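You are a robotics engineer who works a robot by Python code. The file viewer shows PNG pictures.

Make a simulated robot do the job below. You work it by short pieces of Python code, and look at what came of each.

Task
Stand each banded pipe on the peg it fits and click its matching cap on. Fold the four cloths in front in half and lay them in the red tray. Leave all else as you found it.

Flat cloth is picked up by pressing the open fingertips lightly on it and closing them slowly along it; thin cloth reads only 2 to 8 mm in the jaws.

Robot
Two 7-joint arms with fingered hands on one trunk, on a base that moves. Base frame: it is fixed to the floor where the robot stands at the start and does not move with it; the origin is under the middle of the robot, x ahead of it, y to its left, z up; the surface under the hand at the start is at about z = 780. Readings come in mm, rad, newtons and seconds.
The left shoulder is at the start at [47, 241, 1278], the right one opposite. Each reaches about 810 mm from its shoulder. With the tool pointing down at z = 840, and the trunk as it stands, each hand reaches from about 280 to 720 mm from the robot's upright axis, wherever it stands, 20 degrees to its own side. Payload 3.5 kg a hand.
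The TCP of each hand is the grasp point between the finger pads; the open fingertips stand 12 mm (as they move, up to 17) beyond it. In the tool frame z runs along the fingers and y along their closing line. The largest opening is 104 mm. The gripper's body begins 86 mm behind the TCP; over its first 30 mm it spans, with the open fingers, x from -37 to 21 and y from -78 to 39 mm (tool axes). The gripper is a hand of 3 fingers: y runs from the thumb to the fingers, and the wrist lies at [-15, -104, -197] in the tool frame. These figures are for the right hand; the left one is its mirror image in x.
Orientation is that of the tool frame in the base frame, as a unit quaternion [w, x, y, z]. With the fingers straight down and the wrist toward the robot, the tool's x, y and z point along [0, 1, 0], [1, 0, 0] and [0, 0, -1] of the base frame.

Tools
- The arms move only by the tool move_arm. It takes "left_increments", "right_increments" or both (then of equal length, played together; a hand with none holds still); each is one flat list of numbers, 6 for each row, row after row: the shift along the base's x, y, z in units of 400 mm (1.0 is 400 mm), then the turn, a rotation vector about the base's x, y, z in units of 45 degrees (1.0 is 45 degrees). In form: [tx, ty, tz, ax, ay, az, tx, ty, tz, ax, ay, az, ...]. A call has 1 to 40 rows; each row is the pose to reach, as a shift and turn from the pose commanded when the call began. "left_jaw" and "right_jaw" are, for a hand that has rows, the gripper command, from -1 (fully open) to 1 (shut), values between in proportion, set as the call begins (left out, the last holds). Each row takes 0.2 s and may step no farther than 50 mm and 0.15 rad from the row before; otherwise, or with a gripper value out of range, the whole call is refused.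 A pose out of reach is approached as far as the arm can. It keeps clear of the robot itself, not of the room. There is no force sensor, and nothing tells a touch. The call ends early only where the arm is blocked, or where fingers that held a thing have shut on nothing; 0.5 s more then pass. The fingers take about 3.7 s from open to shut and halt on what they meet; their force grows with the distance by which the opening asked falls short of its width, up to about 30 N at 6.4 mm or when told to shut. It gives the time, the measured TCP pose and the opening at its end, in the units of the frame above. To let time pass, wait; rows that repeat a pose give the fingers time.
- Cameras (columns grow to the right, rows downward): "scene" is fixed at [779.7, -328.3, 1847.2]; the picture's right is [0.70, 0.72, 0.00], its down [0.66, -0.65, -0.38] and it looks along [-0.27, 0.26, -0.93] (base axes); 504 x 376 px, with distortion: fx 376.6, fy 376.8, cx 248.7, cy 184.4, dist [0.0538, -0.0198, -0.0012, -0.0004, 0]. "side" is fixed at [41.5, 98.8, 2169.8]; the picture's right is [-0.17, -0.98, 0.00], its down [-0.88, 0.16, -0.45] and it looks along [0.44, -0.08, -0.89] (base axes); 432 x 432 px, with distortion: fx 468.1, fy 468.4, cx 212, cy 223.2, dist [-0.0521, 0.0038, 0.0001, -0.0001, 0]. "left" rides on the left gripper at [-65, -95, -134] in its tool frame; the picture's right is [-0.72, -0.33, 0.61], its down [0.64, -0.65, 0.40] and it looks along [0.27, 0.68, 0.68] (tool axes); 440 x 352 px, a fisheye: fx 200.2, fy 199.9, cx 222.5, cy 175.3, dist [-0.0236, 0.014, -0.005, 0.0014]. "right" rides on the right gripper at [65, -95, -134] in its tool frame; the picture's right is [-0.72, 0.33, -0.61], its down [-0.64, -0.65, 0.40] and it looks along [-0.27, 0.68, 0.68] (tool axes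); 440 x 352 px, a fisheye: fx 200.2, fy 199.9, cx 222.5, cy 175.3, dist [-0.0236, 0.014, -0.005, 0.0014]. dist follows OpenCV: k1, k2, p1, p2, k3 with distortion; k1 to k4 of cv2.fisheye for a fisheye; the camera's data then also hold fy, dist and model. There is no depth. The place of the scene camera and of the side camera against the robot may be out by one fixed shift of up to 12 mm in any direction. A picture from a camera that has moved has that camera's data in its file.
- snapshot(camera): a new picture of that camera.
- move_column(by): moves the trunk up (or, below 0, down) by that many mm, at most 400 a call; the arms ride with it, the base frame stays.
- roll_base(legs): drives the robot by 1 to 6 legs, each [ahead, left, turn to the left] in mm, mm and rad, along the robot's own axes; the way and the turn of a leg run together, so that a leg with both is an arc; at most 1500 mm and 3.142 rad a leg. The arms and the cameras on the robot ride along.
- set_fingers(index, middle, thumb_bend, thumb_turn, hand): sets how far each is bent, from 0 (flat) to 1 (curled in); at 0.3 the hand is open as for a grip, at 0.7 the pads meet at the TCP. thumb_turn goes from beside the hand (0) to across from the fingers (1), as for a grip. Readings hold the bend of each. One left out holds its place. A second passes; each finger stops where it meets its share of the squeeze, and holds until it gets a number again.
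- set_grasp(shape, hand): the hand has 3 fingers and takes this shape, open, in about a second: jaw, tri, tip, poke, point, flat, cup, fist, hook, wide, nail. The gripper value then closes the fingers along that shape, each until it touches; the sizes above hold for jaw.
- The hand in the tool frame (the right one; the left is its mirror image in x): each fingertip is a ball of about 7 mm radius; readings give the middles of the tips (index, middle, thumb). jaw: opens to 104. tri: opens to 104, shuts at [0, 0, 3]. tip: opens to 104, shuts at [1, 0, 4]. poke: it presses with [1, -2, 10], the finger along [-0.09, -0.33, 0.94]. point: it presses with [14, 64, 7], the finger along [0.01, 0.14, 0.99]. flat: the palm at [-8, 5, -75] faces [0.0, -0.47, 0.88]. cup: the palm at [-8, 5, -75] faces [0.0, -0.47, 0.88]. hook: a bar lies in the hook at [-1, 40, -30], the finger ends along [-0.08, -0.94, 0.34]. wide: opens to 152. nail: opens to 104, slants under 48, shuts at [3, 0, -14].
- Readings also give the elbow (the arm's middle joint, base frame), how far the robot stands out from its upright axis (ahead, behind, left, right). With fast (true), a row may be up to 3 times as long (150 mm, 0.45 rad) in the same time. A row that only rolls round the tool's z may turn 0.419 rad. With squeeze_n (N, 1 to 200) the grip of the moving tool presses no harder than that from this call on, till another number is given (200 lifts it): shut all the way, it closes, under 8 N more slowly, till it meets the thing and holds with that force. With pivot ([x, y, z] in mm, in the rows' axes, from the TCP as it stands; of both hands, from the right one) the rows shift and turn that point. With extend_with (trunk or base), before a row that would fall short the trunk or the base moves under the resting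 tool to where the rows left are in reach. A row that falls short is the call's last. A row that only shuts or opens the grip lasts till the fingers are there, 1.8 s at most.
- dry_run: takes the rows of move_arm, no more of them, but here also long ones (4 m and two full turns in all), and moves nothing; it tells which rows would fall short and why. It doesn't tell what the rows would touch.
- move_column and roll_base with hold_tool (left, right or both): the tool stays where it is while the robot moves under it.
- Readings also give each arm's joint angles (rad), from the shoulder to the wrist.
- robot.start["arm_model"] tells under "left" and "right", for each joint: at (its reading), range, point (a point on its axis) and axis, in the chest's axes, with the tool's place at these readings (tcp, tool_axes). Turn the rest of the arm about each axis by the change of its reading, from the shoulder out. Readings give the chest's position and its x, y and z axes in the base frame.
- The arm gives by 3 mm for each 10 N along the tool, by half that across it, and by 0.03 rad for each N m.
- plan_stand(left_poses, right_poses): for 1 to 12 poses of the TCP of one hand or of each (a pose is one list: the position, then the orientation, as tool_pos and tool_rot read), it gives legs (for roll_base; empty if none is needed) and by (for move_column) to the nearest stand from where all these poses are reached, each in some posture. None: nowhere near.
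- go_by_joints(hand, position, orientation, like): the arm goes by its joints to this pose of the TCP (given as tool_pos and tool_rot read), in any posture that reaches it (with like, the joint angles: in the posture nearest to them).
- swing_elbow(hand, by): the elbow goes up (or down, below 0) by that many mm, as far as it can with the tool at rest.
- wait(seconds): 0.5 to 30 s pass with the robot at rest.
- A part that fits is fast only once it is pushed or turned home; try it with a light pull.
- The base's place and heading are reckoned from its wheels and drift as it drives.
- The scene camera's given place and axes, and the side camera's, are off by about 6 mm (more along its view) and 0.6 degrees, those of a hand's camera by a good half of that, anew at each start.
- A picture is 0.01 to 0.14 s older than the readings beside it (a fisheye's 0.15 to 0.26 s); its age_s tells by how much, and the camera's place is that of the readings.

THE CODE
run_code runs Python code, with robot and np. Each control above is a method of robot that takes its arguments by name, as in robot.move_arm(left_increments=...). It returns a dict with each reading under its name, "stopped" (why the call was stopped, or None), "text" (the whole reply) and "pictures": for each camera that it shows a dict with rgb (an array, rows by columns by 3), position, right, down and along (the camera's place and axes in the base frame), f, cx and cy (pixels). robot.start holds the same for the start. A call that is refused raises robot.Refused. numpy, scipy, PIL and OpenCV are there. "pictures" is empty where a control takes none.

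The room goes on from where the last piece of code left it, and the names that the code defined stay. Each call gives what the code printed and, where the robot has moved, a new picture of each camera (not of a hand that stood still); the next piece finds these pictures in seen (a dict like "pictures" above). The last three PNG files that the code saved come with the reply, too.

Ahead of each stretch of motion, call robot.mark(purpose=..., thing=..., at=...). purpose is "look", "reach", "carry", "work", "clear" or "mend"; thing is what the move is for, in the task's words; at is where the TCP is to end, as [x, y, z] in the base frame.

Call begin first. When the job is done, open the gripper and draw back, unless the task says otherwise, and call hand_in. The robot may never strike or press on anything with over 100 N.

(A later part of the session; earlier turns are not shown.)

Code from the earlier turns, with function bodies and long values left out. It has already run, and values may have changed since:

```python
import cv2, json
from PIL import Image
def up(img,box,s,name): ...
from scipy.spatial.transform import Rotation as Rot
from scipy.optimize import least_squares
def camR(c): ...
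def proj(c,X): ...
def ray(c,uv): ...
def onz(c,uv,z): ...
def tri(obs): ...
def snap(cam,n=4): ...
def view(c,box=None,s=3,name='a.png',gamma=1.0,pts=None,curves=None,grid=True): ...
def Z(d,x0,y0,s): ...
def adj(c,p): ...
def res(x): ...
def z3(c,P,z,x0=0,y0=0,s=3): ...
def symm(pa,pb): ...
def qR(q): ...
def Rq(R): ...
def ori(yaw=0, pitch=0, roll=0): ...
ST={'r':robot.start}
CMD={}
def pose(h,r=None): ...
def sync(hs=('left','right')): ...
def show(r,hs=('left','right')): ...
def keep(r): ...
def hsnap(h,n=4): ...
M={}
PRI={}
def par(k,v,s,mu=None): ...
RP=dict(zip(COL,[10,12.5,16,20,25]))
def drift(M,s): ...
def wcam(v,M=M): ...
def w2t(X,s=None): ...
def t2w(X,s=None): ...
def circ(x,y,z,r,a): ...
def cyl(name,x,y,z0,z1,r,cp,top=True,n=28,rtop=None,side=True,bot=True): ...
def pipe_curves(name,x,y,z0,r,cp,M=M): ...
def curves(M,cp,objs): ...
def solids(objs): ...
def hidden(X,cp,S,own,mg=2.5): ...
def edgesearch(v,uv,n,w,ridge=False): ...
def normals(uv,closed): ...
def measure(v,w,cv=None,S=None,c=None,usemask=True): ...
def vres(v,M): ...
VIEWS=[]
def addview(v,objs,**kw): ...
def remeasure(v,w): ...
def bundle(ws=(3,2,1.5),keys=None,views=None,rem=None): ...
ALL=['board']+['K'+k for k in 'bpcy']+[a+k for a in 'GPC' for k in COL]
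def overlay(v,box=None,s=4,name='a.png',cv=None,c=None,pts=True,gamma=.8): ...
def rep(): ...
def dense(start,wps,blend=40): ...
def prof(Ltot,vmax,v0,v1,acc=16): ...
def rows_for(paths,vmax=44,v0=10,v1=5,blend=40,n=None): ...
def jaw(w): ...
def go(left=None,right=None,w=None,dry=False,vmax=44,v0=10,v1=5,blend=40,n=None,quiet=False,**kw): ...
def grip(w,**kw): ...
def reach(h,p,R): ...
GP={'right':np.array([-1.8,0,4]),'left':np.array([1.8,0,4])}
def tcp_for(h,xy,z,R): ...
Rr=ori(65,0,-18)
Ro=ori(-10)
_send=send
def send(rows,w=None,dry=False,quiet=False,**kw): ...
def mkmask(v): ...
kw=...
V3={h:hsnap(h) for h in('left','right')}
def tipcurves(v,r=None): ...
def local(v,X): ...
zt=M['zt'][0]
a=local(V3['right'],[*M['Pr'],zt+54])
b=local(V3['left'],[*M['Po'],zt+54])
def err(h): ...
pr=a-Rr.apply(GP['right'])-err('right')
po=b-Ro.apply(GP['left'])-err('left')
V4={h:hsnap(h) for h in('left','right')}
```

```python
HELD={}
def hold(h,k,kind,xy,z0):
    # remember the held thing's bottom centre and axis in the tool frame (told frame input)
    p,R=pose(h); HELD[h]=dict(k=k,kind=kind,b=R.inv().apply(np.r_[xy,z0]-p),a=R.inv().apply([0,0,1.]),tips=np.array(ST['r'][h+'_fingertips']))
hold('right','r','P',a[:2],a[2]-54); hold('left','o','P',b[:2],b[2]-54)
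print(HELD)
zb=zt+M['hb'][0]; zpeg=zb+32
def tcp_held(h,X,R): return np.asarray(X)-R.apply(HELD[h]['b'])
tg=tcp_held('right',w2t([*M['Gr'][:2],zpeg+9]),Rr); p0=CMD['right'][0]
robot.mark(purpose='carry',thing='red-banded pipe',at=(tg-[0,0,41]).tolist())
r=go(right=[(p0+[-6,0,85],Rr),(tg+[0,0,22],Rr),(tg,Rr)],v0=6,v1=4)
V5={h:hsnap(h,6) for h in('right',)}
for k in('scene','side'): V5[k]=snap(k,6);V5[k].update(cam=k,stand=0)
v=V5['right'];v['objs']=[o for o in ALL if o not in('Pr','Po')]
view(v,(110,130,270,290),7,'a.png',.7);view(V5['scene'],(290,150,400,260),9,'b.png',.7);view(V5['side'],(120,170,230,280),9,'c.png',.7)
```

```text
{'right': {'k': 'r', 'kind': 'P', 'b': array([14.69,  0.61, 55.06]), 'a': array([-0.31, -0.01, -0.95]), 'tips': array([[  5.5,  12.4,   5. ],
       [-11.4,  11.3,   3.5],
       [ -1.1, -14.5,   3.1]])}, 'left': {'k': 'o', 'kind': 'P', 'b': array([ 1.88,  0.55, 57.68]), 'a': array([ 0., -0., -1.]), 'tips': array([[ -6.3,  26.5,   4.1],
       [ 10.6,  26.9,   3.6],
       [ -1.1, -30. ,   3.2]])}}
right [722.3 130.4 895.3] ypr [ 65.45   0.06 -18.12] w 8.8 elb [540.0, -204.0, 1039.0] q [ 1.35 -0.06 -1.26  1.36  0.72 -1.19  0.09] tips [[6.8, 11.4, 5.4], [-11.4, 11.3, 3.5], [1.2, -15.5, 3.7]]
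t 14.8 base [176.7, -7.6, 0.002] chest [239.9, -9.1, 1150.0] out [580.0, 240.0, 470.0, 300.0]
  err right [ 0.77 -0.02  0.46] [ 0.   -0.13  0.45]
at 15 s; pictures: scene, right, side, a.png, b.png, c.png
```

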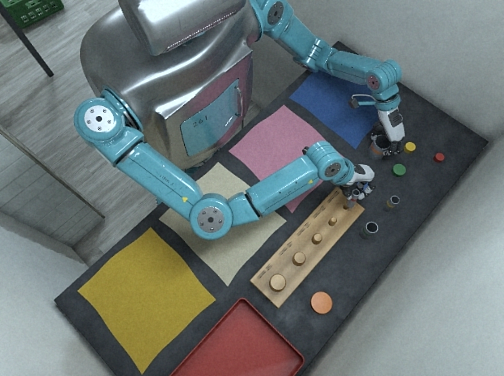

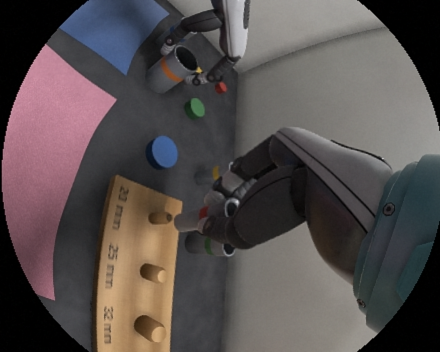

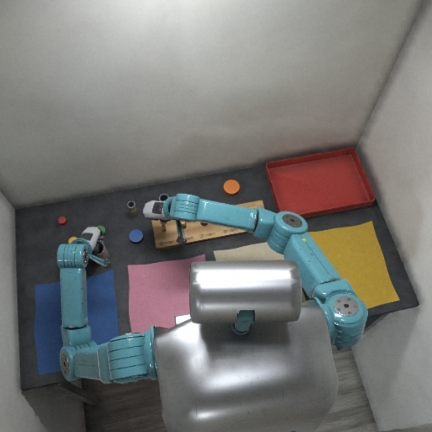

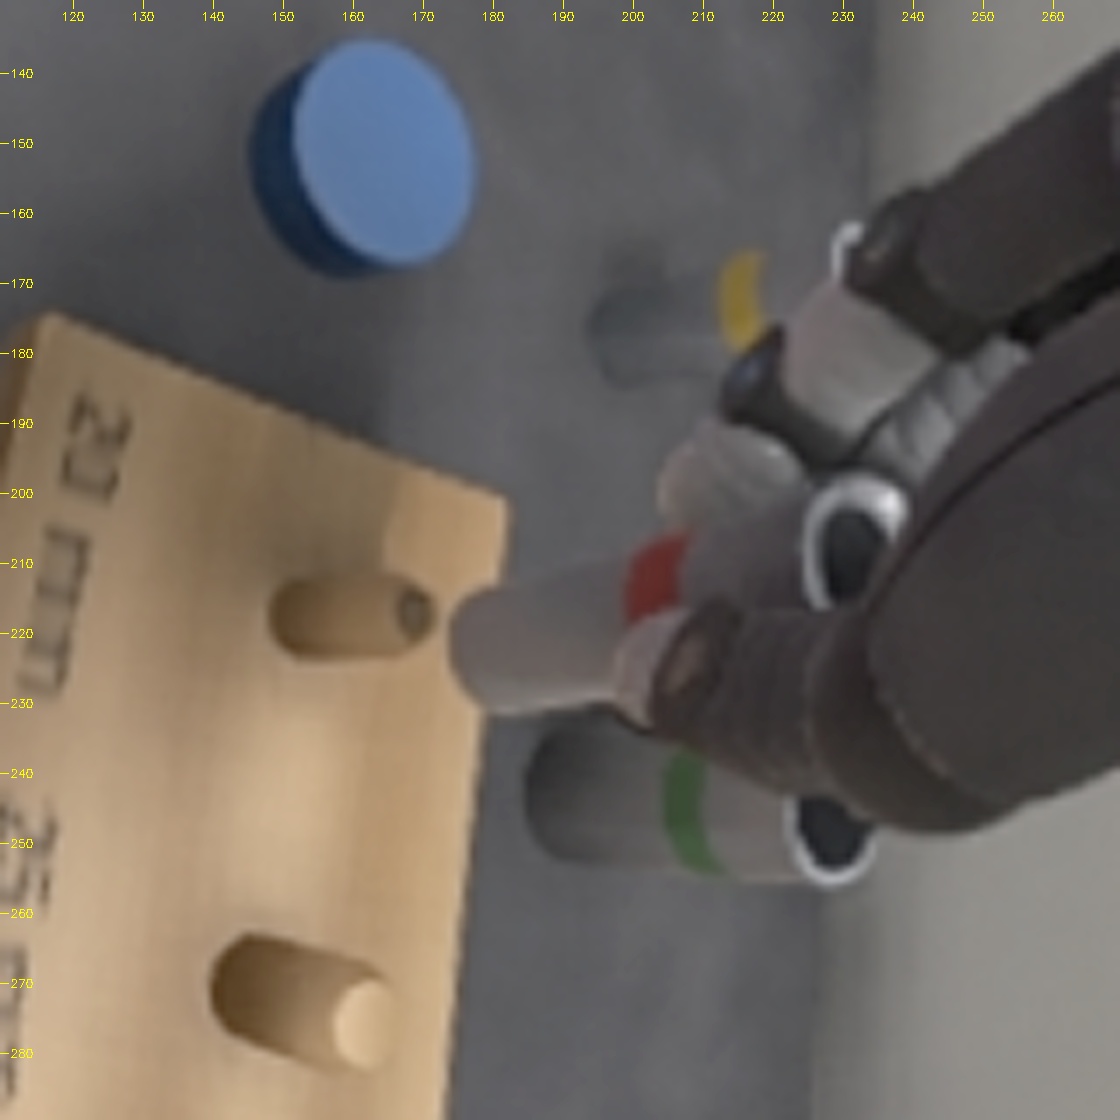

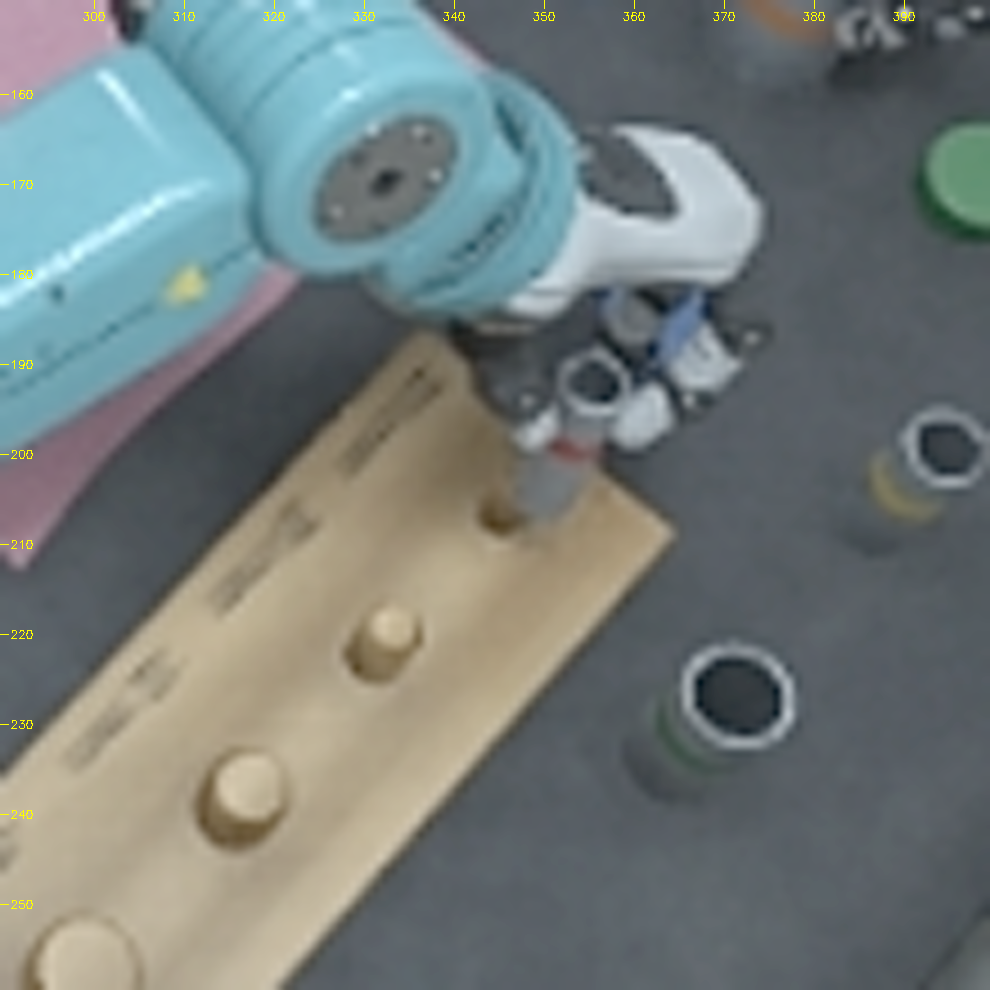

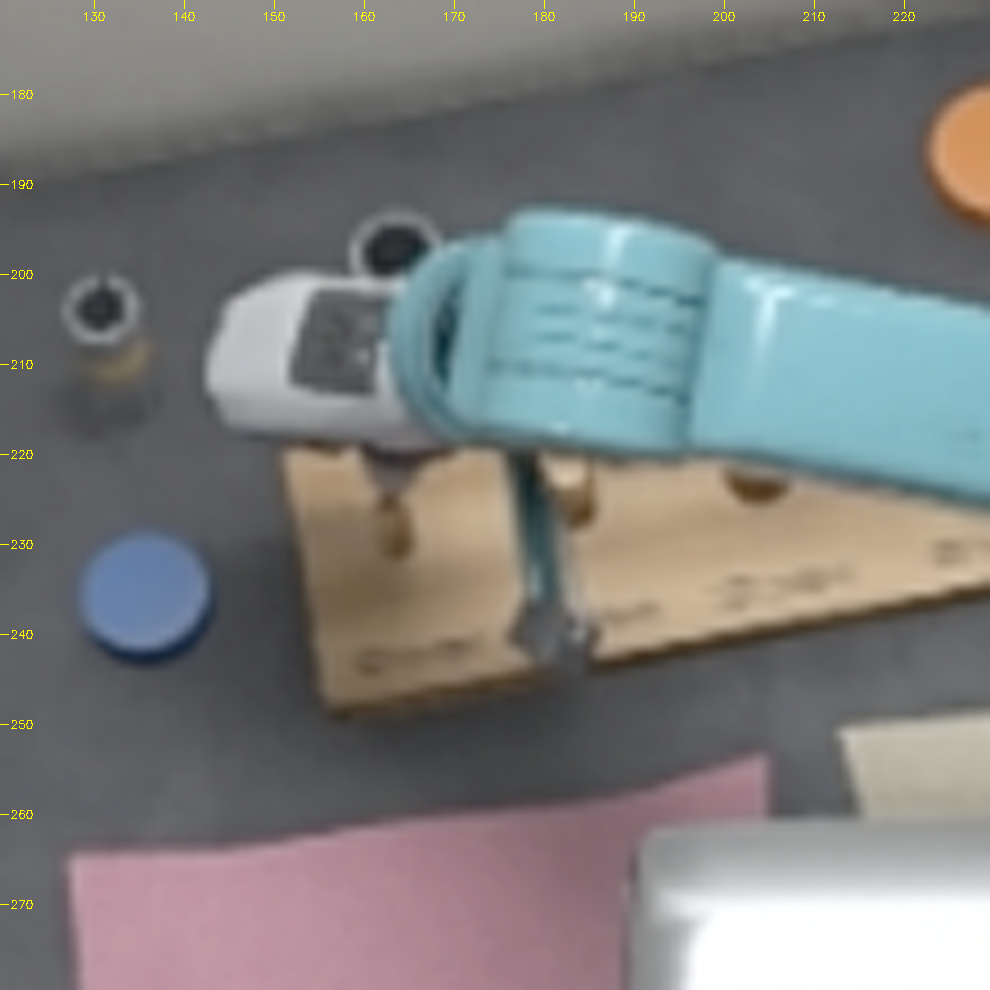

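```python
def frame(tx,ty): return Rot.from_rotvec([tx,ty,0])
def thing_curves(kind,k,x,cp):
    R=frame(x[3],x[4]); lc=R.inv().apply(cp-x[:3])
    if kind=='P': o=pipe_curves('H',0,0,0,RP[k],lc)
    else: o=cyl('H',0,0,0,M['hc'][0],M['C'+k][2],lc,n=36)
    return {n:R.apply(X)+x[:3] for n,X in o.items()}
def capsule_hidden(X,cp,caps):
    D=cp-X;D/=np.linalg.norm(D,axis=1)[:,None];Pp=X[:,None]+np.arange(0,120,1.5)[None,:,None]*D[:,None];hid=np.zeros(len(X),bool)
    for a,b,r in caps:
        t=np.clip(((Pp-a)@(b-a))/((b-a)@(b-a)),0,1);hid|=(np.linalg.norm(Pp-a-t[...,None]*(b-a),axis=-1)<r).any(1)
    return hid
def handcaps(h,vh=None):
    p,R=pose(h);s=1 if h=='right' else -1;T=np.array(ST['r'][h+'_fingertips']);f=lambda t:t2w(p+R.apply(t))
    if vh is not None:
        c2=adj(vh,M['m_'+h]);c=wcam(vh);f=lambda t:((p+R.apply(t)-c2['position'])@camR(c2).T)@camR(c)+c['position']
    o=[]
    for t in T[:2]: o+= [(f(t),f(t+[0,18,-22]),8),(f(t+[0,18,-22]),f([t[0],28,-75]),10)]
    t=T[2];o+=[(f(t),f(t+[0,-16,-22]),9),(f(t+[0,-16,-24]),f(t+[0,-18,-45]),13),(f(t+[0,-12,-50]),f([0,-28,-95]),21)]
    return o
def fit_thing(kind,k,x0,views,caps=(),sig=(3,3,2,.15,.15),ws=(3,2,1.5,1.2),only=None,S=None):
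    x=np.array(x0,float);cs=[wcam(v) for v in views]
    for w in ws:
        Es=[]
        for v,c in zip(views,cs):
            cv=thing_curves(kind,k,x,c['position']);E={}
            for n,X in cv.items():
                if v['cam'] in('scene','side') and not n.endswith(('rim','top')) and not v.get('allc'): continue
                if n.split('.')[1] in v.get('skip',()): continue
                uv=proj(c,X);nn=normals(uv,n.endswith(('top','rim')));mm,g,sg=edgesearch(v,uv,nn,w,n.endswith('rim'))
                ok=(g>5)
                if len(caps): ok&=~capsule_hidden(X,c['position'],caps)
                if S: ok&=~hidden(X,c['position'],S,'Gx')
                E[n]=(np.where(ok)[0],mm[ok],nn[ok],np.clip(g[ok]/25,.3,1),sg[ok])
            Es.append(E)
        def f(x):
            r=[(x-x0)/np.array(sig)]
            for v,c,E in zip(views,cs,Es):
                cv=thing_curves(kind,k,x,c['position'])
                for n,(i,mm,nn,wt,sg) in E.items():
                    if len(i): r.append((((proj(c,cv[n][i])-mm)*nn).sum(1)-M['e_'+v['cam']][0]*sg*(not n.endswith('rim')))*wt/.3)
            return np.concatenate(r)
        s=least_squares(f,x,loss='cauchy',f_scale=max(1,w*.8),x_scale=[1,1,1,.02,.02]);x=s.x
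    sd=np.sqrt(np.diag(np.linalg.pinv(s.jac.T@s.jac)))*2
    print('fit',x[:3],'tilt',np.degrees(x[3:]),'sd',sd*[1,1,1,57,57],'n',[sum(len(e[0]) for e in E.values()) for E in Es],'med px',round(np.median(abs(s.fun[5:]))*.3,2))
    for v,E in zip(views,Es): v['HE']=np.concatenate([e[1] for e in E.values()])
    return x
def show_thing(kind,k,x,views,name='a.png',extra=()):
    ims=[]
    for v in views:
        c=wcam(v);u=proj(c,x[:3]+frame(x[3],x[4]).apply([0,0,25 if kind=='P' else 0]))[0];hw,s=(55,7) if v['cam'] in('left','right') else(24,16)
        cv={**thing_curves(kind,k,x,c['position']),**curves(M,c['position'],extra)}
        cs=[proj(c,np.r_[X,X[:1]] if n.endswith(('top','rim')) else X) for n,X in cv.items()]
        x0,y0=int(u[0])-hw,int(u[1])-hw
        im=view(v,(x0,y0,x0+2*hw,y0+2*hw),s,None,.7,curves=cs)
        for p in v.get('HE',[]): cv2.circle(im,(int((p[0]-x0+.5)*s),int((p[1]-y0+.5)*s)),2,(255,0,255),-1)
        ims.append(cv2.resize(im,(760,760)))
    Image.fromarray(np.hstack(ims)).save(name)
def regview(v,objs,**kw):
    addview(v,objs,**kw); return bundle((4,2.5,1.5),keys=['v%d'%v['id']],views=[v])
OBJ=[o for o in ALL if o not in('Pr','Po')]
v=V5['right'];regview(v,[o for o in OBJ if o not in('Cy','Cr','Pb')],excl=[[(140,0),(260,0),(260,75),(205,98),(140,98)],[(170,205),(215,195),(215,235),(170,235)]]);print(M['v%d'%v['id']]*[57,57,57,1,1,1])
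top=tri([(wcam(v),(231.5,208)),(wcam(V5['scene']),(355.2,192))]);bot=tri([(wcam(v),(181,222)),(wcam(V5['scene']),(349.8,205))]);print(top,bot)
ax=(top-bot)/np.linalg.norm(top-bot)
x=fit_thing('P','r',np.r_[top-70*ax,-ax[1],ax[0]],[v,V5['scene']],handcaps('right',v),ws=(2,1.5,1.2))
show_thing('P','r',x,[v,V5['scene']],extra=['Gr','Gy','board']);print(M['Gr'])
```

```text
median res px [0.13]
[ 0.04  0.06 -0.02 -1.29 -0.31  1.21]
[720.77 132.44 912.05] [730.85 125.71 840.72]
fit [729.39 125.54 843.23] tilt [-4.76 -6.11] sd [0.73 0.34 0.75 0.54 0.58] n [30, 25] med px 0.09
[722.99 130.18   7.08]
at 15 s; pictures: a.png
```

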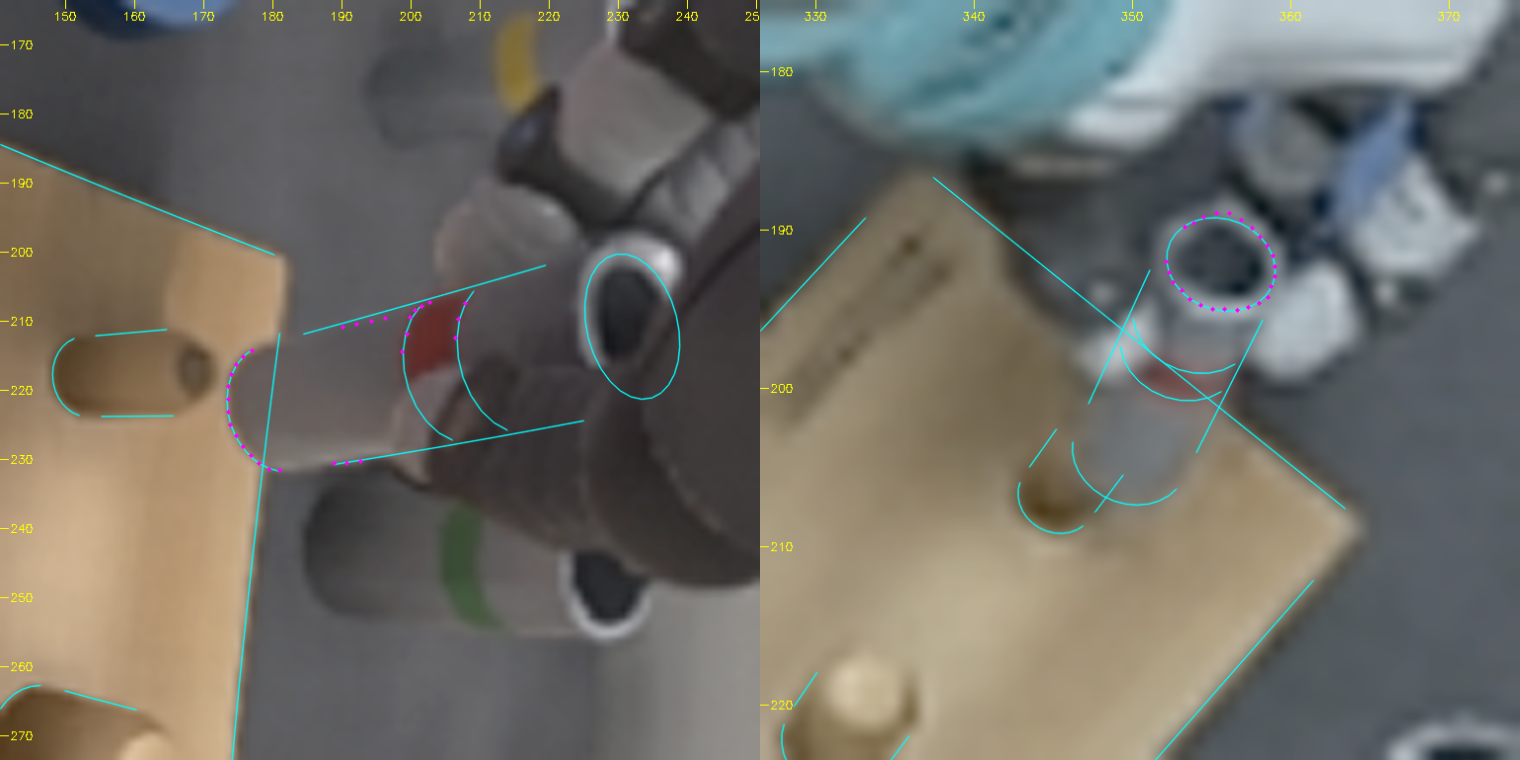

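```python
regview(V4['right'],[o for o in OBJ],excl=[[(165,200),(215,195),(215,235),(165,235)]])
regview(V4['left'],[o for o in OBJ],excl=[[(190,175),(240,180),(282,205),(275,250),(200,250)]])
PRI['v%d'%V3['right']['id']][1][3:]=2
SD=bundle((1.5,1.2),rem=VIEWS[-3:]);rep()
for v in VIEWS[2:]: print(v['cam'],M['v%d'%v['id']]*[57.3,57.3,57.3,1,1,1],v['age_s'])
def fit_thing(kind,k,x0,views,caps=(),sig=(3,3,2,.15,.15),ws=(3,2,1.5,1.2),S=None,xi=None):
    x0=np.array(x0,float);x=x0.copy() if xi is None else np.array(xi,float);cs=[wcam(v) for v in views]
    from matplotlib.path import Path
    for w in ws:
        Es=[]
        for v,c in zip(views,cs):
            cv=thing_curves(kind,k,x,c['position']);E={}
            for n,X in cv.items():
                if n.split('.')[1] in v.get('skip',()): continue
                uv=proj(c,X);nn=normals(uv,n.endswith(('top','rim')));mm,g,sg=edgesearch(v,uv,nn,w,n.endswith('rim'))
                ok=(g>5)
                if 'hx' in v:
                    for P_ in v['hx']: ok&=np.array([cv2.pointPolygonTest(np.array(P_,np.float32),(float(a),float(b)),False)<0 for a,b in uv])
                elif len(caps): ok&=~capsule_hidden(X,c['position'],caps)
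                if S: ok&=~hidden(X,c['position'],S,'Gx')
                E[n]=(np.where(ok)[0],mm[ok],nn[ok],np.clip(g[ok]/25,.3,1),sg[ok])
            Es.append(E)
        def f(x):
            r=[(x-x0)/np.array(sig)]
            for v,c,E in zip(views,cs,Es):
                cv=thing_curves(kind,k,x,c['position'])
                for n,(i,mm,nn,wt,sg) in E.items():
                    if len(i): r.append((((proj(c,cv[n][i])-mm)*nn).sum(1)-M['e_'+v['cam']][0]*sg*(not n.endswith('rim')))*wt/.3)
            return np.concatenate(r)
        s=least_squares(f,x,loss='cauchy',f_scale=max(1,w*.8),x_scale=[1,1,1,.02,.02]);x=s.x
    sd=np.sqrt(np.diag(np.linalg.pinv(s.jac.T@s.jac)))*2
    print('fit',x[:3],'tilt',np.degrees(x[3:]),'sd',sd*[1,1,1,57,57],'n',[sum(len(e[0]) for e in E.values()) for E in Es],'med px',round(np.median(abs(s.fun[5:]))*.3,2))
    for v,E in zip(views,Es): v['HE']=np.concatenate([e[1] for e in E.values()])
    return x
import inspect,sys,types
try: import matplotlib
except Exception:
    sys.modules['matplotlib']=types.ModuleType('m');sys.modules['matplotlib.path']=types.ModuleType('p');sys.modules['matplotlib.path'].Path=None
v=V5['right'];v['hx']=[[(195,226),(203,216),(212,214),(232,215),(236,205),(235,195),(270,190),(270,260),(200,240)],[(203,195),(225,195),(222,204),(208,206)]]
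V5['scene']['skip']=('band0','band1');V5['scene']['hx']=[[(340,190),(351,190),(351,200),(340,200)],[(357,195),(365,195),(365,202),(356,202)]]
x=fit_thing('P','r',x,[v,V5['scene']],ws=(2,1.5,1.2))
show_thing('P','r',x,[v,V5['scene']],extra=['Gr','Gy','board']);print(M['Gr'])
```

```text
median res px [0.13]
median res px [0.1]
median res px [0.05, 0.06, 0.08, 0.08, 0.09, 0.07, 0.08, 0.08, 0.08, 0.1, 0.1, 0.1, 0.08]
m_scene [-0.01 -0.08 -0.2   5.53 -3.64  4.77] +- [0.11 0.11 0.1  2.32 2.23 1.83]
e_scene [0.03] +- [0.04]
m_side [ -0.01  -0.24   0.29   2.94  -4.75 -11.  ] +- [0.15 0.14 0.1  3.77 4.09 2.18]
e_side [0.05] +- [0.04]
m_left [ 0.72 -0.11 -0.27  2.18 -0.86  1.39] +- [0.08 0.08 0.08 0.84 0.77 1.09]
e_left [0.12] +- [0.03]
m_right [ 0.2   0.14 -0.02  2.21  0.41  2.23] +- [0.08 0.07 0.07 0.87 0.64 0.98]
e_right [0.08] +- [0.03]
d1 [-1.54  0.7   1.45] +- [0.73 0.75 0.  ]
zt [779.98] +- [1.09]
hb [18.01] +- [0.17]
hp [31.97] +- [3.]
hc [16.79] +- [0.16]
hP [70.05] +- [0.12]
cl [1.51] +- [0.31]
board [720.34 -24.57   0.04 103.85 378.66] +- [0.88 0.9  0.   0.21 0.55]
Gr [722.68 130.46   7.12] +- [0.91 0.91 0.09]
Pr [ 878.24 -184.77] +- [1.08 1.1 ]
Cr [817.41 461.16  12.32] +- [1.32 1.28 0.27]
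Gy [725.08  65.54   9.68] +- [0.89 0.9  0.09]
Py [807.07 222.84] +- [1.02 1.03]
Cy [733.69 427.12  15.07] +- [1.24 1.18 0.3 ]
Gg [727.56  -4.27  13.14] +- [0.88 0.9  0.08]
Pg [812.14 114.68] +- [0.96 1.  ]
Cg [757.53 339.86  18.38] +- [1.11 1.08 0.19]
Gb [730.35 -81.07  17.13] +- [0.9  0.91 0.09]
Pb [646.12 436.38] +- [1.16 1.07]
Cb [718.55 223.27  22.32] +- [0.95 0.94 0.09]
Go [ 733.57 -169.12   22.21] +- [0.95 0.94 0.12]
Po [671.53 342.31] +- [1.05 0.98]
Co [ 848.97 -119.46   27.45] +- [1.   1.05 0.1 ]
wall [2.31] +- [0.12]
band [40.27 50.3 ] +- [0.21 0.21]
left [ 0.06 -0.01 -0.01 -0.05  0.1   0.61] 0.232
right [ 0.02  0.05  0.02  0.03  0.26 -0.05] 0.236
left [-0.03  0.01 -0.    0.22  0.04 -0.91] 0.239
right [-0.    0.03 -0.    0.15  0.35 -1.21] 0.243
left [ 0.03  0.   -0.02  0.08  0.02  0.27] 0.247
right [-0.02 -0.02  0.01  0.5  -0.62  0.52] 0.251
left [-0.02  0.01  0.01 -0.71 -0.42 -1.06] 0.233
right [-0.07  0.   -0.05  4.36 -0.81 -3.33] 0.236
right [ 0.09 -0.03  0.02 -0.19  0.17  0.29] 0.242
right [ 0.   -0.02 -0.   -0.34 -0.1   0.38] 0.256
left [ 0.03 -0.02 -0.01  0.32  0.1   0.61] 0.252
fit [729.45 126.12 843.36] tilt [-4.87 -6.38] sd [0.4  0.29 0.4  0.36 0.32] n [46, 55] med px 0.1
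[722.68 130.46   7.12]
at 15 s; pictures: a.png
```

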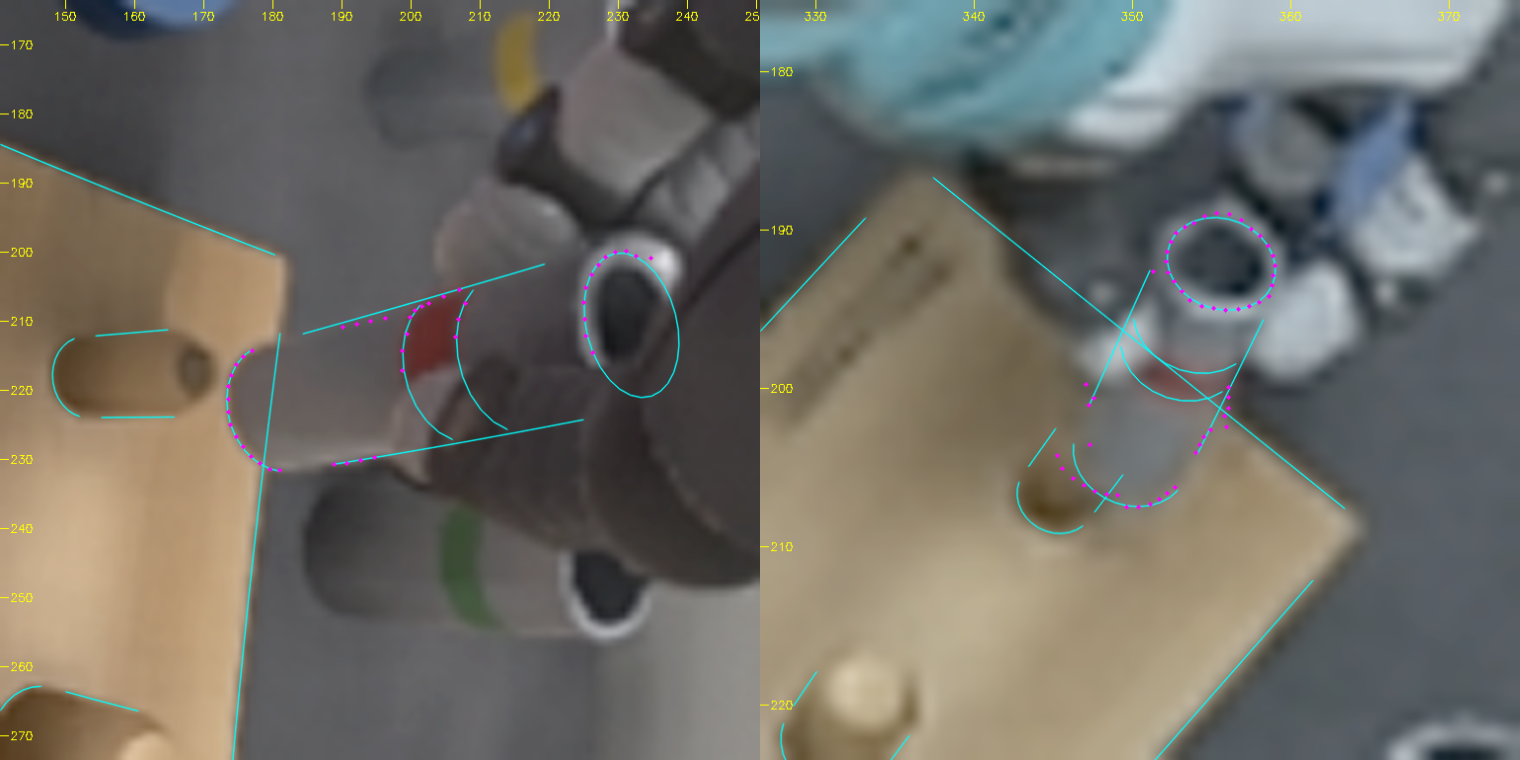

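```python
zt=M['zt'][0];zb=zt+M['hb'][0];zpeg=zb+32
def set_held(h,v,x):
    p,R=v['tool'];b=local(v,x[:3]);a=local(v,x[:3]+frame(x[3],x[4]).apply([0,0,1.]))-b
    HELD[h].update(b=R.inv().apply(b-p),a=R.inv().apply(a))
def upright(h,R):
    a=R.apply(HELD[h]['a']);ax=np.cross(a,[0,0,1.]);s=np.linalg.norm(ax)
    return Rot.from_rotvec(ax/max(s,1e-9)*np.arcsin(s))*R
def aim(h,Xtold,R=None,comp=True):
    # commanded pose that puts the held thing upright with its bottom centre at Xtold
    p,Rm=pose(h);Rt=upright(h,R or Rm);pt=np.asarray(Xtold)-Rt.apply(HELD[h]['b'])
    if comp: return pt-(p-CMD[h][0]),(CMD[h][1]*Rm.inv())*Rt
    return pt,Rt
def pred(h):
    p,R=pose(h);b=t2w(p+R.apply(HELD[h]['b']));a=R.apply(HELD[h]['a']);return np.r_[b,-a[1],a[0]]
set_held('right',v,x);print(HELD['right'])
tg=aim('right',local(v,[*M['Gr'][:2],zpeg+4]))
r=go(right=[tg],vmax=14,v0=6,v1=2)
def look(h,objs,excl=(),fixed=('scene',)):
    v=hsnap(h,6);ex=[np.array(e,float) for e in excl]
    xp=pred(h) if h in HELD else None
    if xp is not None:
        c=wcam(v);pts=np.vstack([proj(c,X) for X in thing_curves(HELD[h]['kind'],HELD[h]['k'],xp,c['position']).values()]);hull=cv2.convexHull(pts.astype(np.float32))[:,0];m=hull.mean(0);d=hull-m
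        ex.append(hull+d/np.linalg.norm(d,axis=1)[:,None]*5)
    regview(v,objs,excl=ex,extra=dict(EXTRA));print('view corr',M['v%d'%v['id']]*[57,57,57,1,1,1])
    out=[v]
    for k in fixed: s=snap(k,6);s.update(cam=k,stand=0,skip=('band0','band1'));out.append(s)
    return out
EXTRA={}
vs=look('right',[o for o in OBJ if o not in('Cy','Cr','Pb')],excl=[[(140,0),(260,0),(260,85),(205,105),(140,105)]])
vs[0]['hx']=V5['right']['hx']
x=fit_thing('P','r',pred('right'),vs,handcaps('right',vs[0]),ws=(2,1.5,1.2))
show_thing('P','r',x,vs,extra=['Gr','Gy','board']);print(x[:2]-M['Gr'][:2])
```

```text
{'k': 'r', 'kind': 'P', 'b': array([ 6.84, -0.74, 52.11]), 'a': array([-0.18,  0.03, -0.98]), 'tips': array([[  5.5,  12.4,   5. ],
       [-11.4,  11.3,   3.5],
       [ -1.1, -14.5,   3.1]])}
right [721.5 130.7 886.2] ypr [ 64.99   1.82 -10.29] w 8.8 elb [541.0, -213.0, 1040.0] q [ 1.36 -0.03 -1.26  1.31  0.87 -1.1   0.08] tips [[6.8, 11.4, 5.4], [-11.4, 11.3, 3.5], [1.2, -15.5, 3.7]]
t 15.9 base [176.7, -7.6, 0.002] chest [239.8, -9.1, 1150.2] out [580.0, 240.0, 470.0, 300.0]
  err right [ 0.98  0.32 -0.12] [ 0.04 -0.09  0.12]
median res px [0.17]
view corr [0.12 0.01 0.26 0.51 0.94 0.59]
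fit [723.09 129.66 834.61] tilt [-0.76 -0.23] sd [0.74 0.44 0.93 0.65 0.75] n [45, 45] med px 0.16
[ 0.41 -0.8 ]
at 16 s; pictures: scene, right, side, a.png
```

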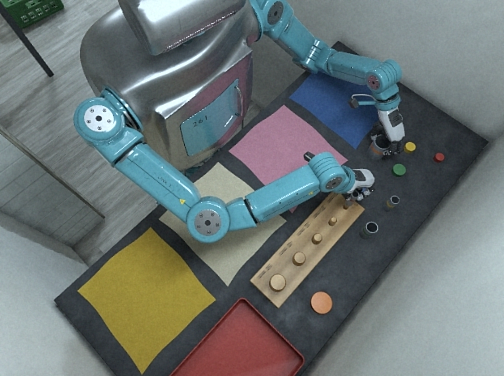

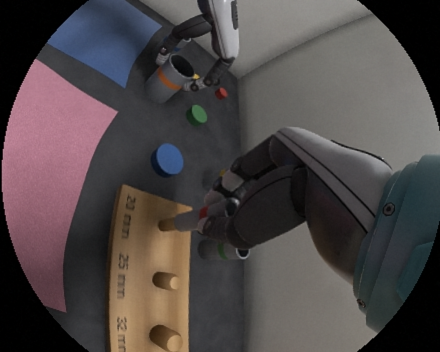

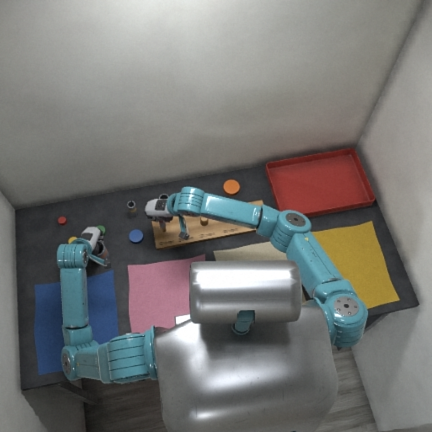

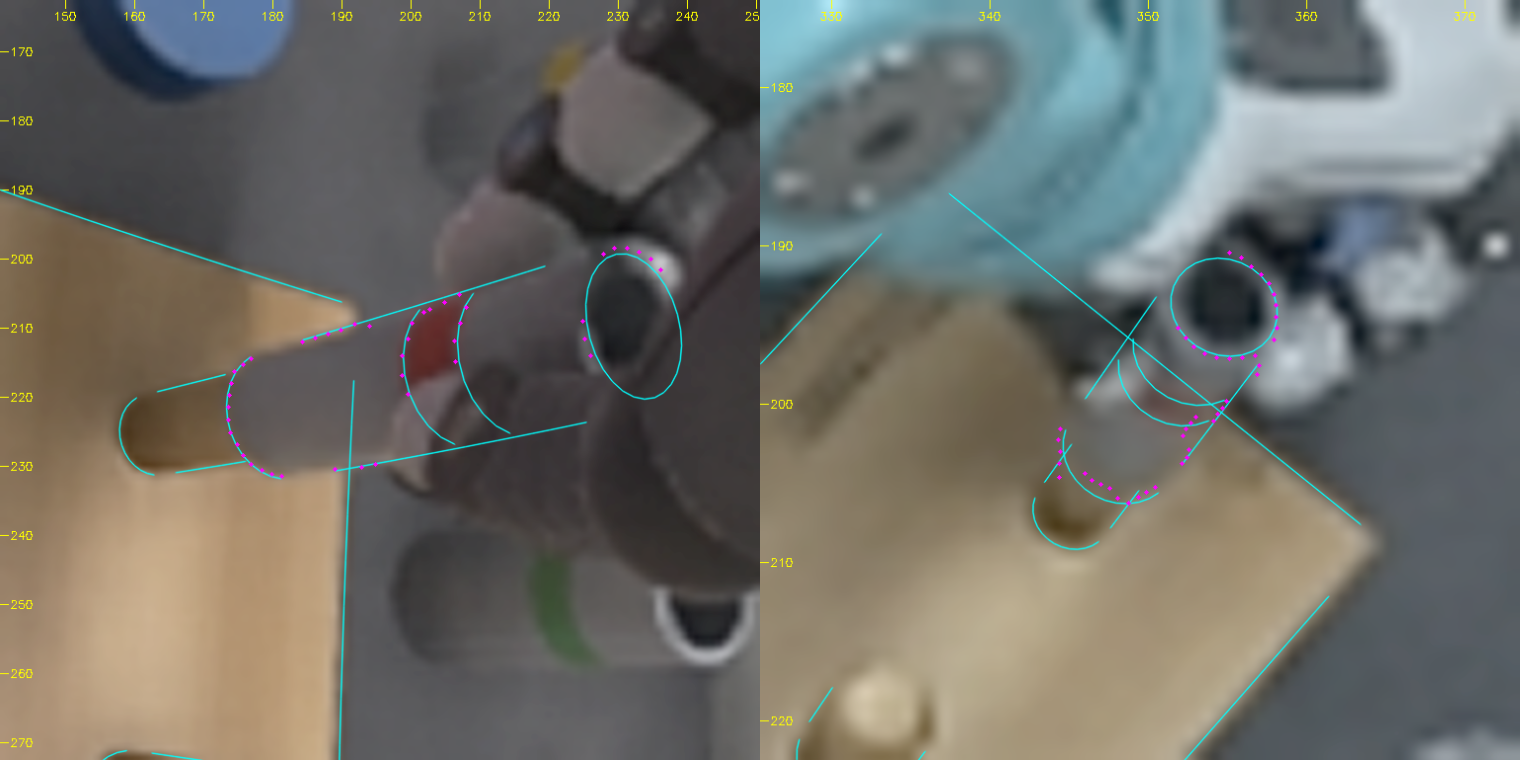

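```python
p,R=CMD['right']
r=go(right=[(p+[-.2,.3,-3],R),(p+[-.2,.3,-36.3],R)],vmax=6,v0=3,v1=2)
vs=look('right',[o for o in OBJ if o not in('Cy','Cr','Pb','Gr')],excl=[[(140,0),(280,0),(280,85),(205,105),(140,105)]])
vs[0]['hx']=V5['right']['hx']
x=fit_thing('P','r',pred('right'),vs,handcaps('right',vs[0]),ws=(2,1.5,1.2))
show_thing('P','r',x,vs,extra=['Gy','board']);print(x[:3]-[*M['Gr'][:2],zb])
```

```text
right [720.7 130.4 851.1] ypr [ 64.99   1.82 -10.29] w 8.8 elb [534.0, -212.0, 1023.0] q [ 1.3  -0.03 -1.29  1.28  0.83 -1.03  0.07] tips [[6.8, 11.4, 5.4], [-11.4, 11.3, 3.5], [1.2, -15.5, 3.7]]
t 17.6 base [176.7, -7.6, 0.002] chest [239.7, -9.1, 1150.2] out [580.0, 240.0, 470.0, 300.0]
  err right [ 0.38 -0.28  1.08] [ 0.04 -0.09  0.12]
median res px [0.17]
view corr [ 0.01 -0.11 -0.04  1.59 -0.57 -1.33]
fit [721.52 131.37 800.78] tilt [1.26 0.4 ] sd [0.75 0.38 0.79 0.6  0.72] n [43, 44] med px 0.13
[-1.16  0.91  2.78]
at 18 s; pictures: scene, right, side, a.png
```

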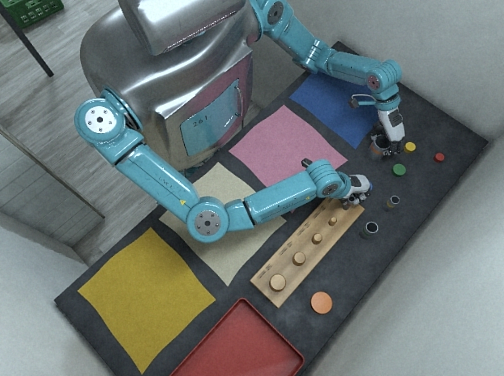

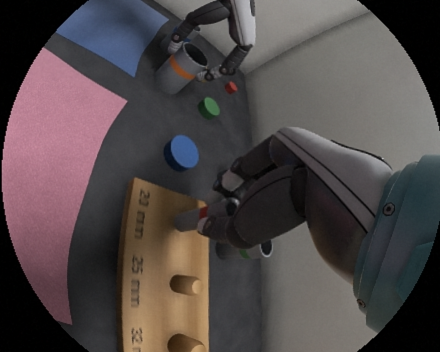

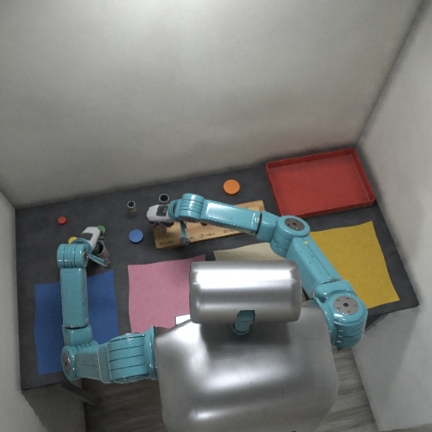

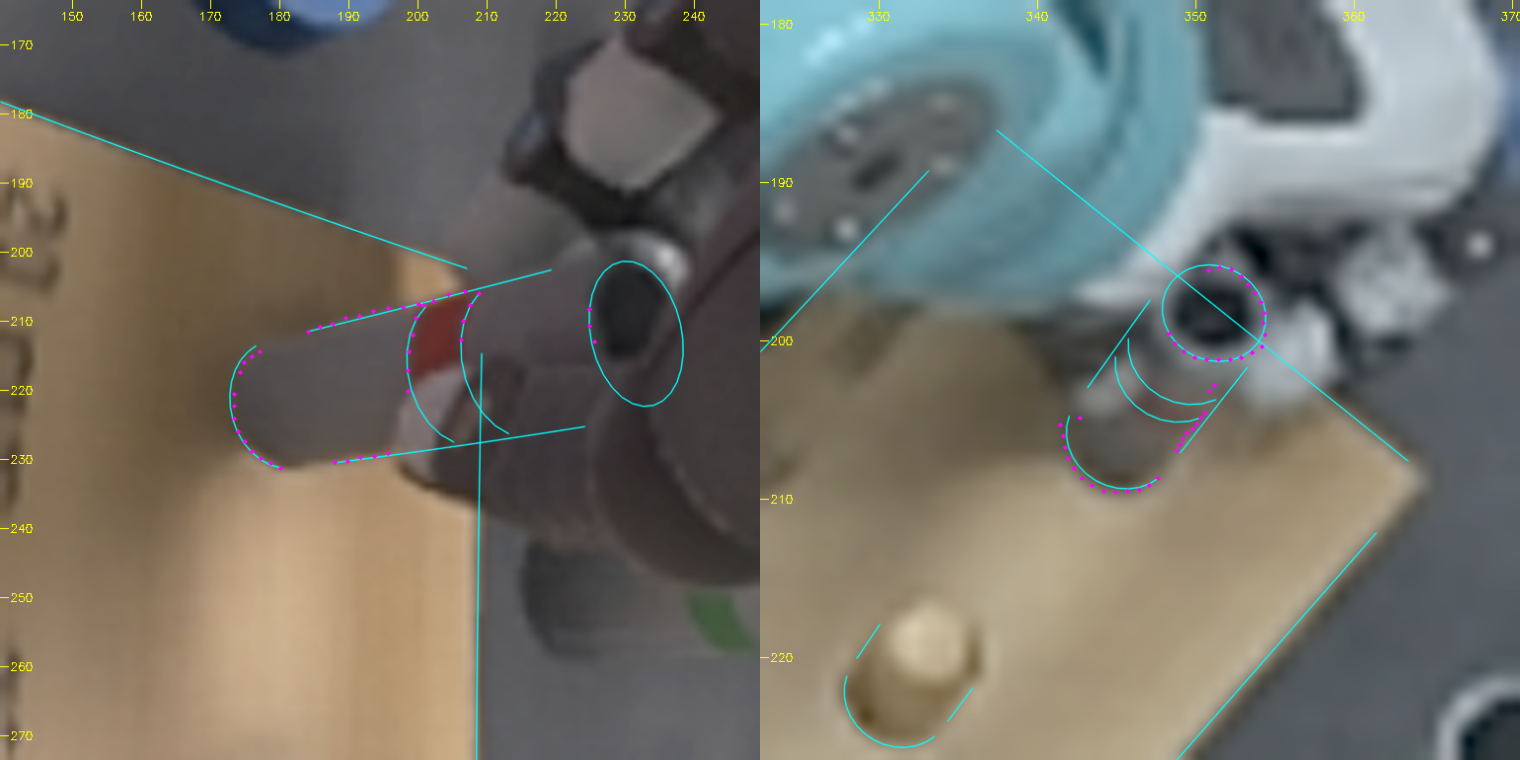

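```python
p,R=CMD['right']
robot.mark(purpose='clear',thing='red-banded pipe',at=(p+[0,0,50]).tolist())
r=send({'right':np.array([[0,0,-.8,0,0,0]]*4,float)},{'right':36},quiet=True); del HELD['right']
print(r['right_grip_width'])
r=go(right=[(p+[0,0,42],R)],vmax=20,v0=8,v1=14,quiet=True)
Rc=ori(50); GP['right']=np.array([-1.5,0,4]); GP['left']=np.array([1.5,0,4])
pc=tcp_for('right',M['Co'],zt+9.5,Rc)
robot.mark(purpose='reach',thing='orange cap',at=pc.tolist())
r=go(right=[(p+[20,-50,62],R),(pc+[0,0,70],Rc),(pc+[0,0,14],Rc)],w={'right':74},v0=14,v1=5)
r=go(right=[(pc-err('right')*[1,1,0],Rc)],vmax=6,v0=5,v1=2)
v=hsnap('right');v['objs']=OBJ
overlay(v,(110,130,290,290),6,'a.png',cv={**curves(M,wcam(v)['position'],['Co','Go','board']),**tipcurves(v)})
```

```text
34.7
right [ 849.3 -119.6  807.4] ypr [50.59 -0.07 -0.15] w 75.4 elb [533.0, -306.0, 1026.0] q [ 1.28  0.27 -1.01  0.83  1.27 -0.98 -0.54] tips [[5.9, 44.0, 4.3], [-10.8, 43.3, 3.9], [-0.5, -45.4, 3.0]]
t 23.2 base [176.7, -7.6, 0.002] chest [240.0, -9.2, 1149.5] out [730.0, 240.0, 470.0, 370.0]
  err right [ 0.11 -0.19 -0.08] [-0.15 -0.07  0.59]
right [ 849.7 -119.6  793.7] ypr [50.48 -0.14 -0.29] w 75.4 elb [531.9, -301.0, 1021.0] q [ 1.27  0.25 -1.    0.79  1.27 -0.96 -0.58] tips [[5.9, 44.0, 4.3], [-10.8, 43.3, 3.9], [-0.5, -45.4, 3.0]]
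t 24.1 base [176.7, -7.6, 0.002] chest [240.1, -9.1, 1149.4] out [730.0, 240.0, 470.0, 370.0]
  err right [ 0.62 -0.38  0.22] [-0.29 -0.14  0.48]
at 24 s; pictures: scene, right, side, a.png
```

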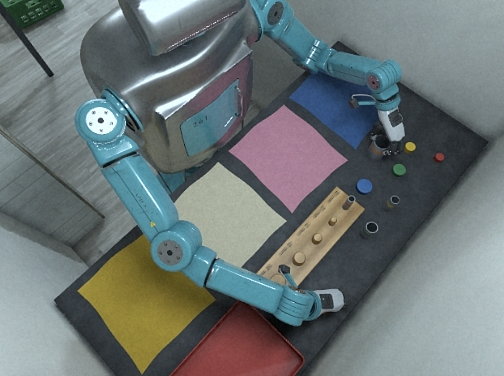

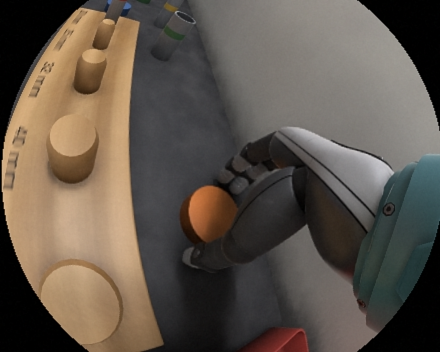

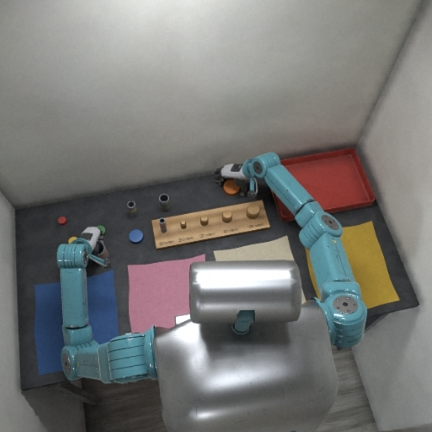

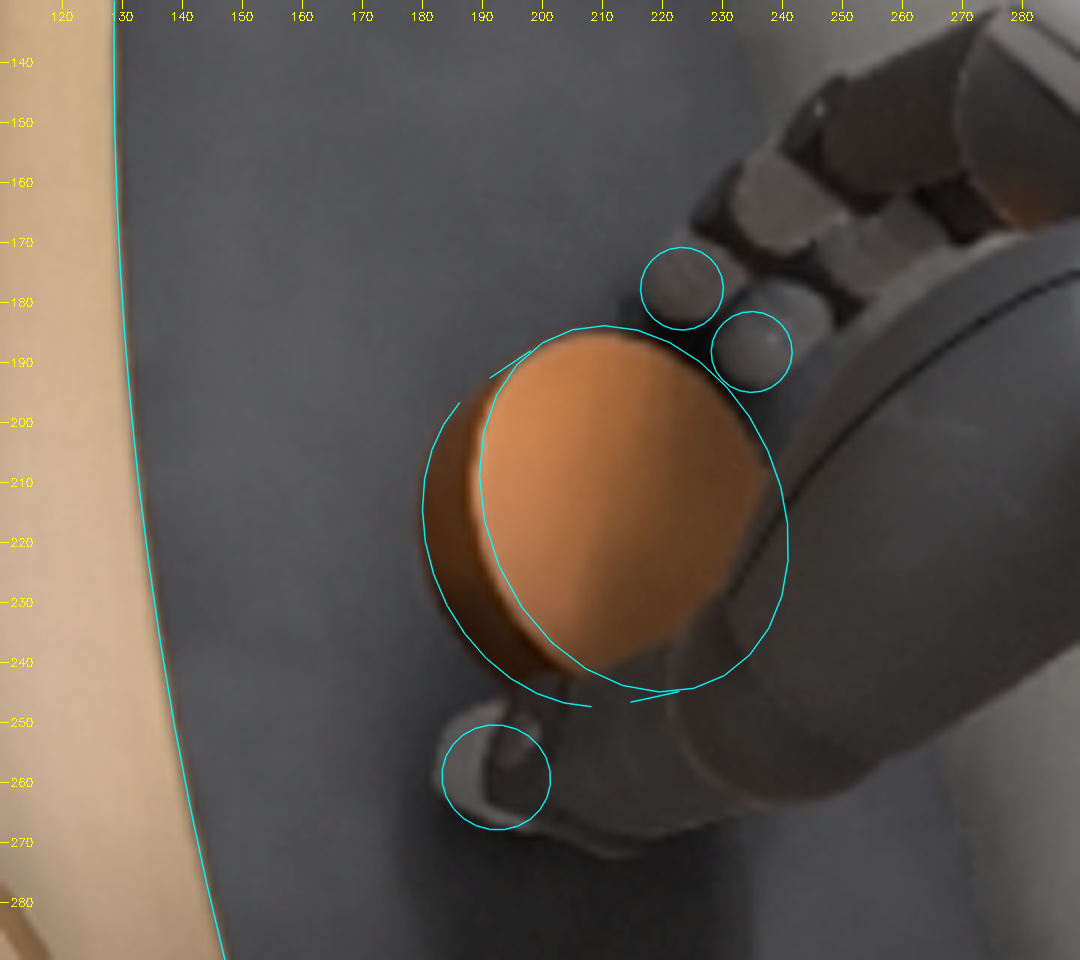

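```python
r=grip({'right':0},squeeze_n=18)
hold('right','o','C',w2t([*M['Co'][:2],zt])[:2],zt)
V6=hsnap('right')
overlay({**V6,'objs':OBJ},(130,140,290,290),6,'a.png',cv={**curves(M,wcam(V6)['position'],['Co','Go','board']),**tipcurves(V6)})
pR=CMD['right'][0];pL=CMD['left'][0]
RL=ori(-35);HELD['left']['b']=np.array([1.5,0,56])
tgL=w2t([*M['Go'][:2],zpeg+9])-RL.apply(HELD['left']['b'])
park=np.array([770,-370,930.]);Rp=ori(10)
print(go(right=[(pR+[0,0,110],Rc),(park,Rp)],dry=True))
print(go(right=[(pR+[0,0,110],Rc),(park,Rp)],left=[(pL+[0,0,100],Ro),((690,100,950),ori(-25)),(tgL+[0,0,40],RL),(tgL,RL)],dry=True))
```

```text
right [ 849.6 -119.3  794. ] ypr [50.48 -0.14 -0.29] w 43.9 elb [531.9, -301.0, 1021.0] q [ 1.26  0.25 -1.    0.79  1.27 -0.96 -0.57] tips [[6.2, 26.8, 4.0], [-11.0, 27.3, 4.2], [0.1, -34.1, 2.6]]
t 26.2 base [176.7, -7.6, 0.002] chest [240.0, -9.1, 1149.5] out [730.0, 240.0, 470.0, 370.0]
  err right [ 0.52 -0.08  0.52] [-0.29 -0.14  0.48]
every row is in reach
every row is in reach
at 26 s; pictures: scene, right, side, a.png
```

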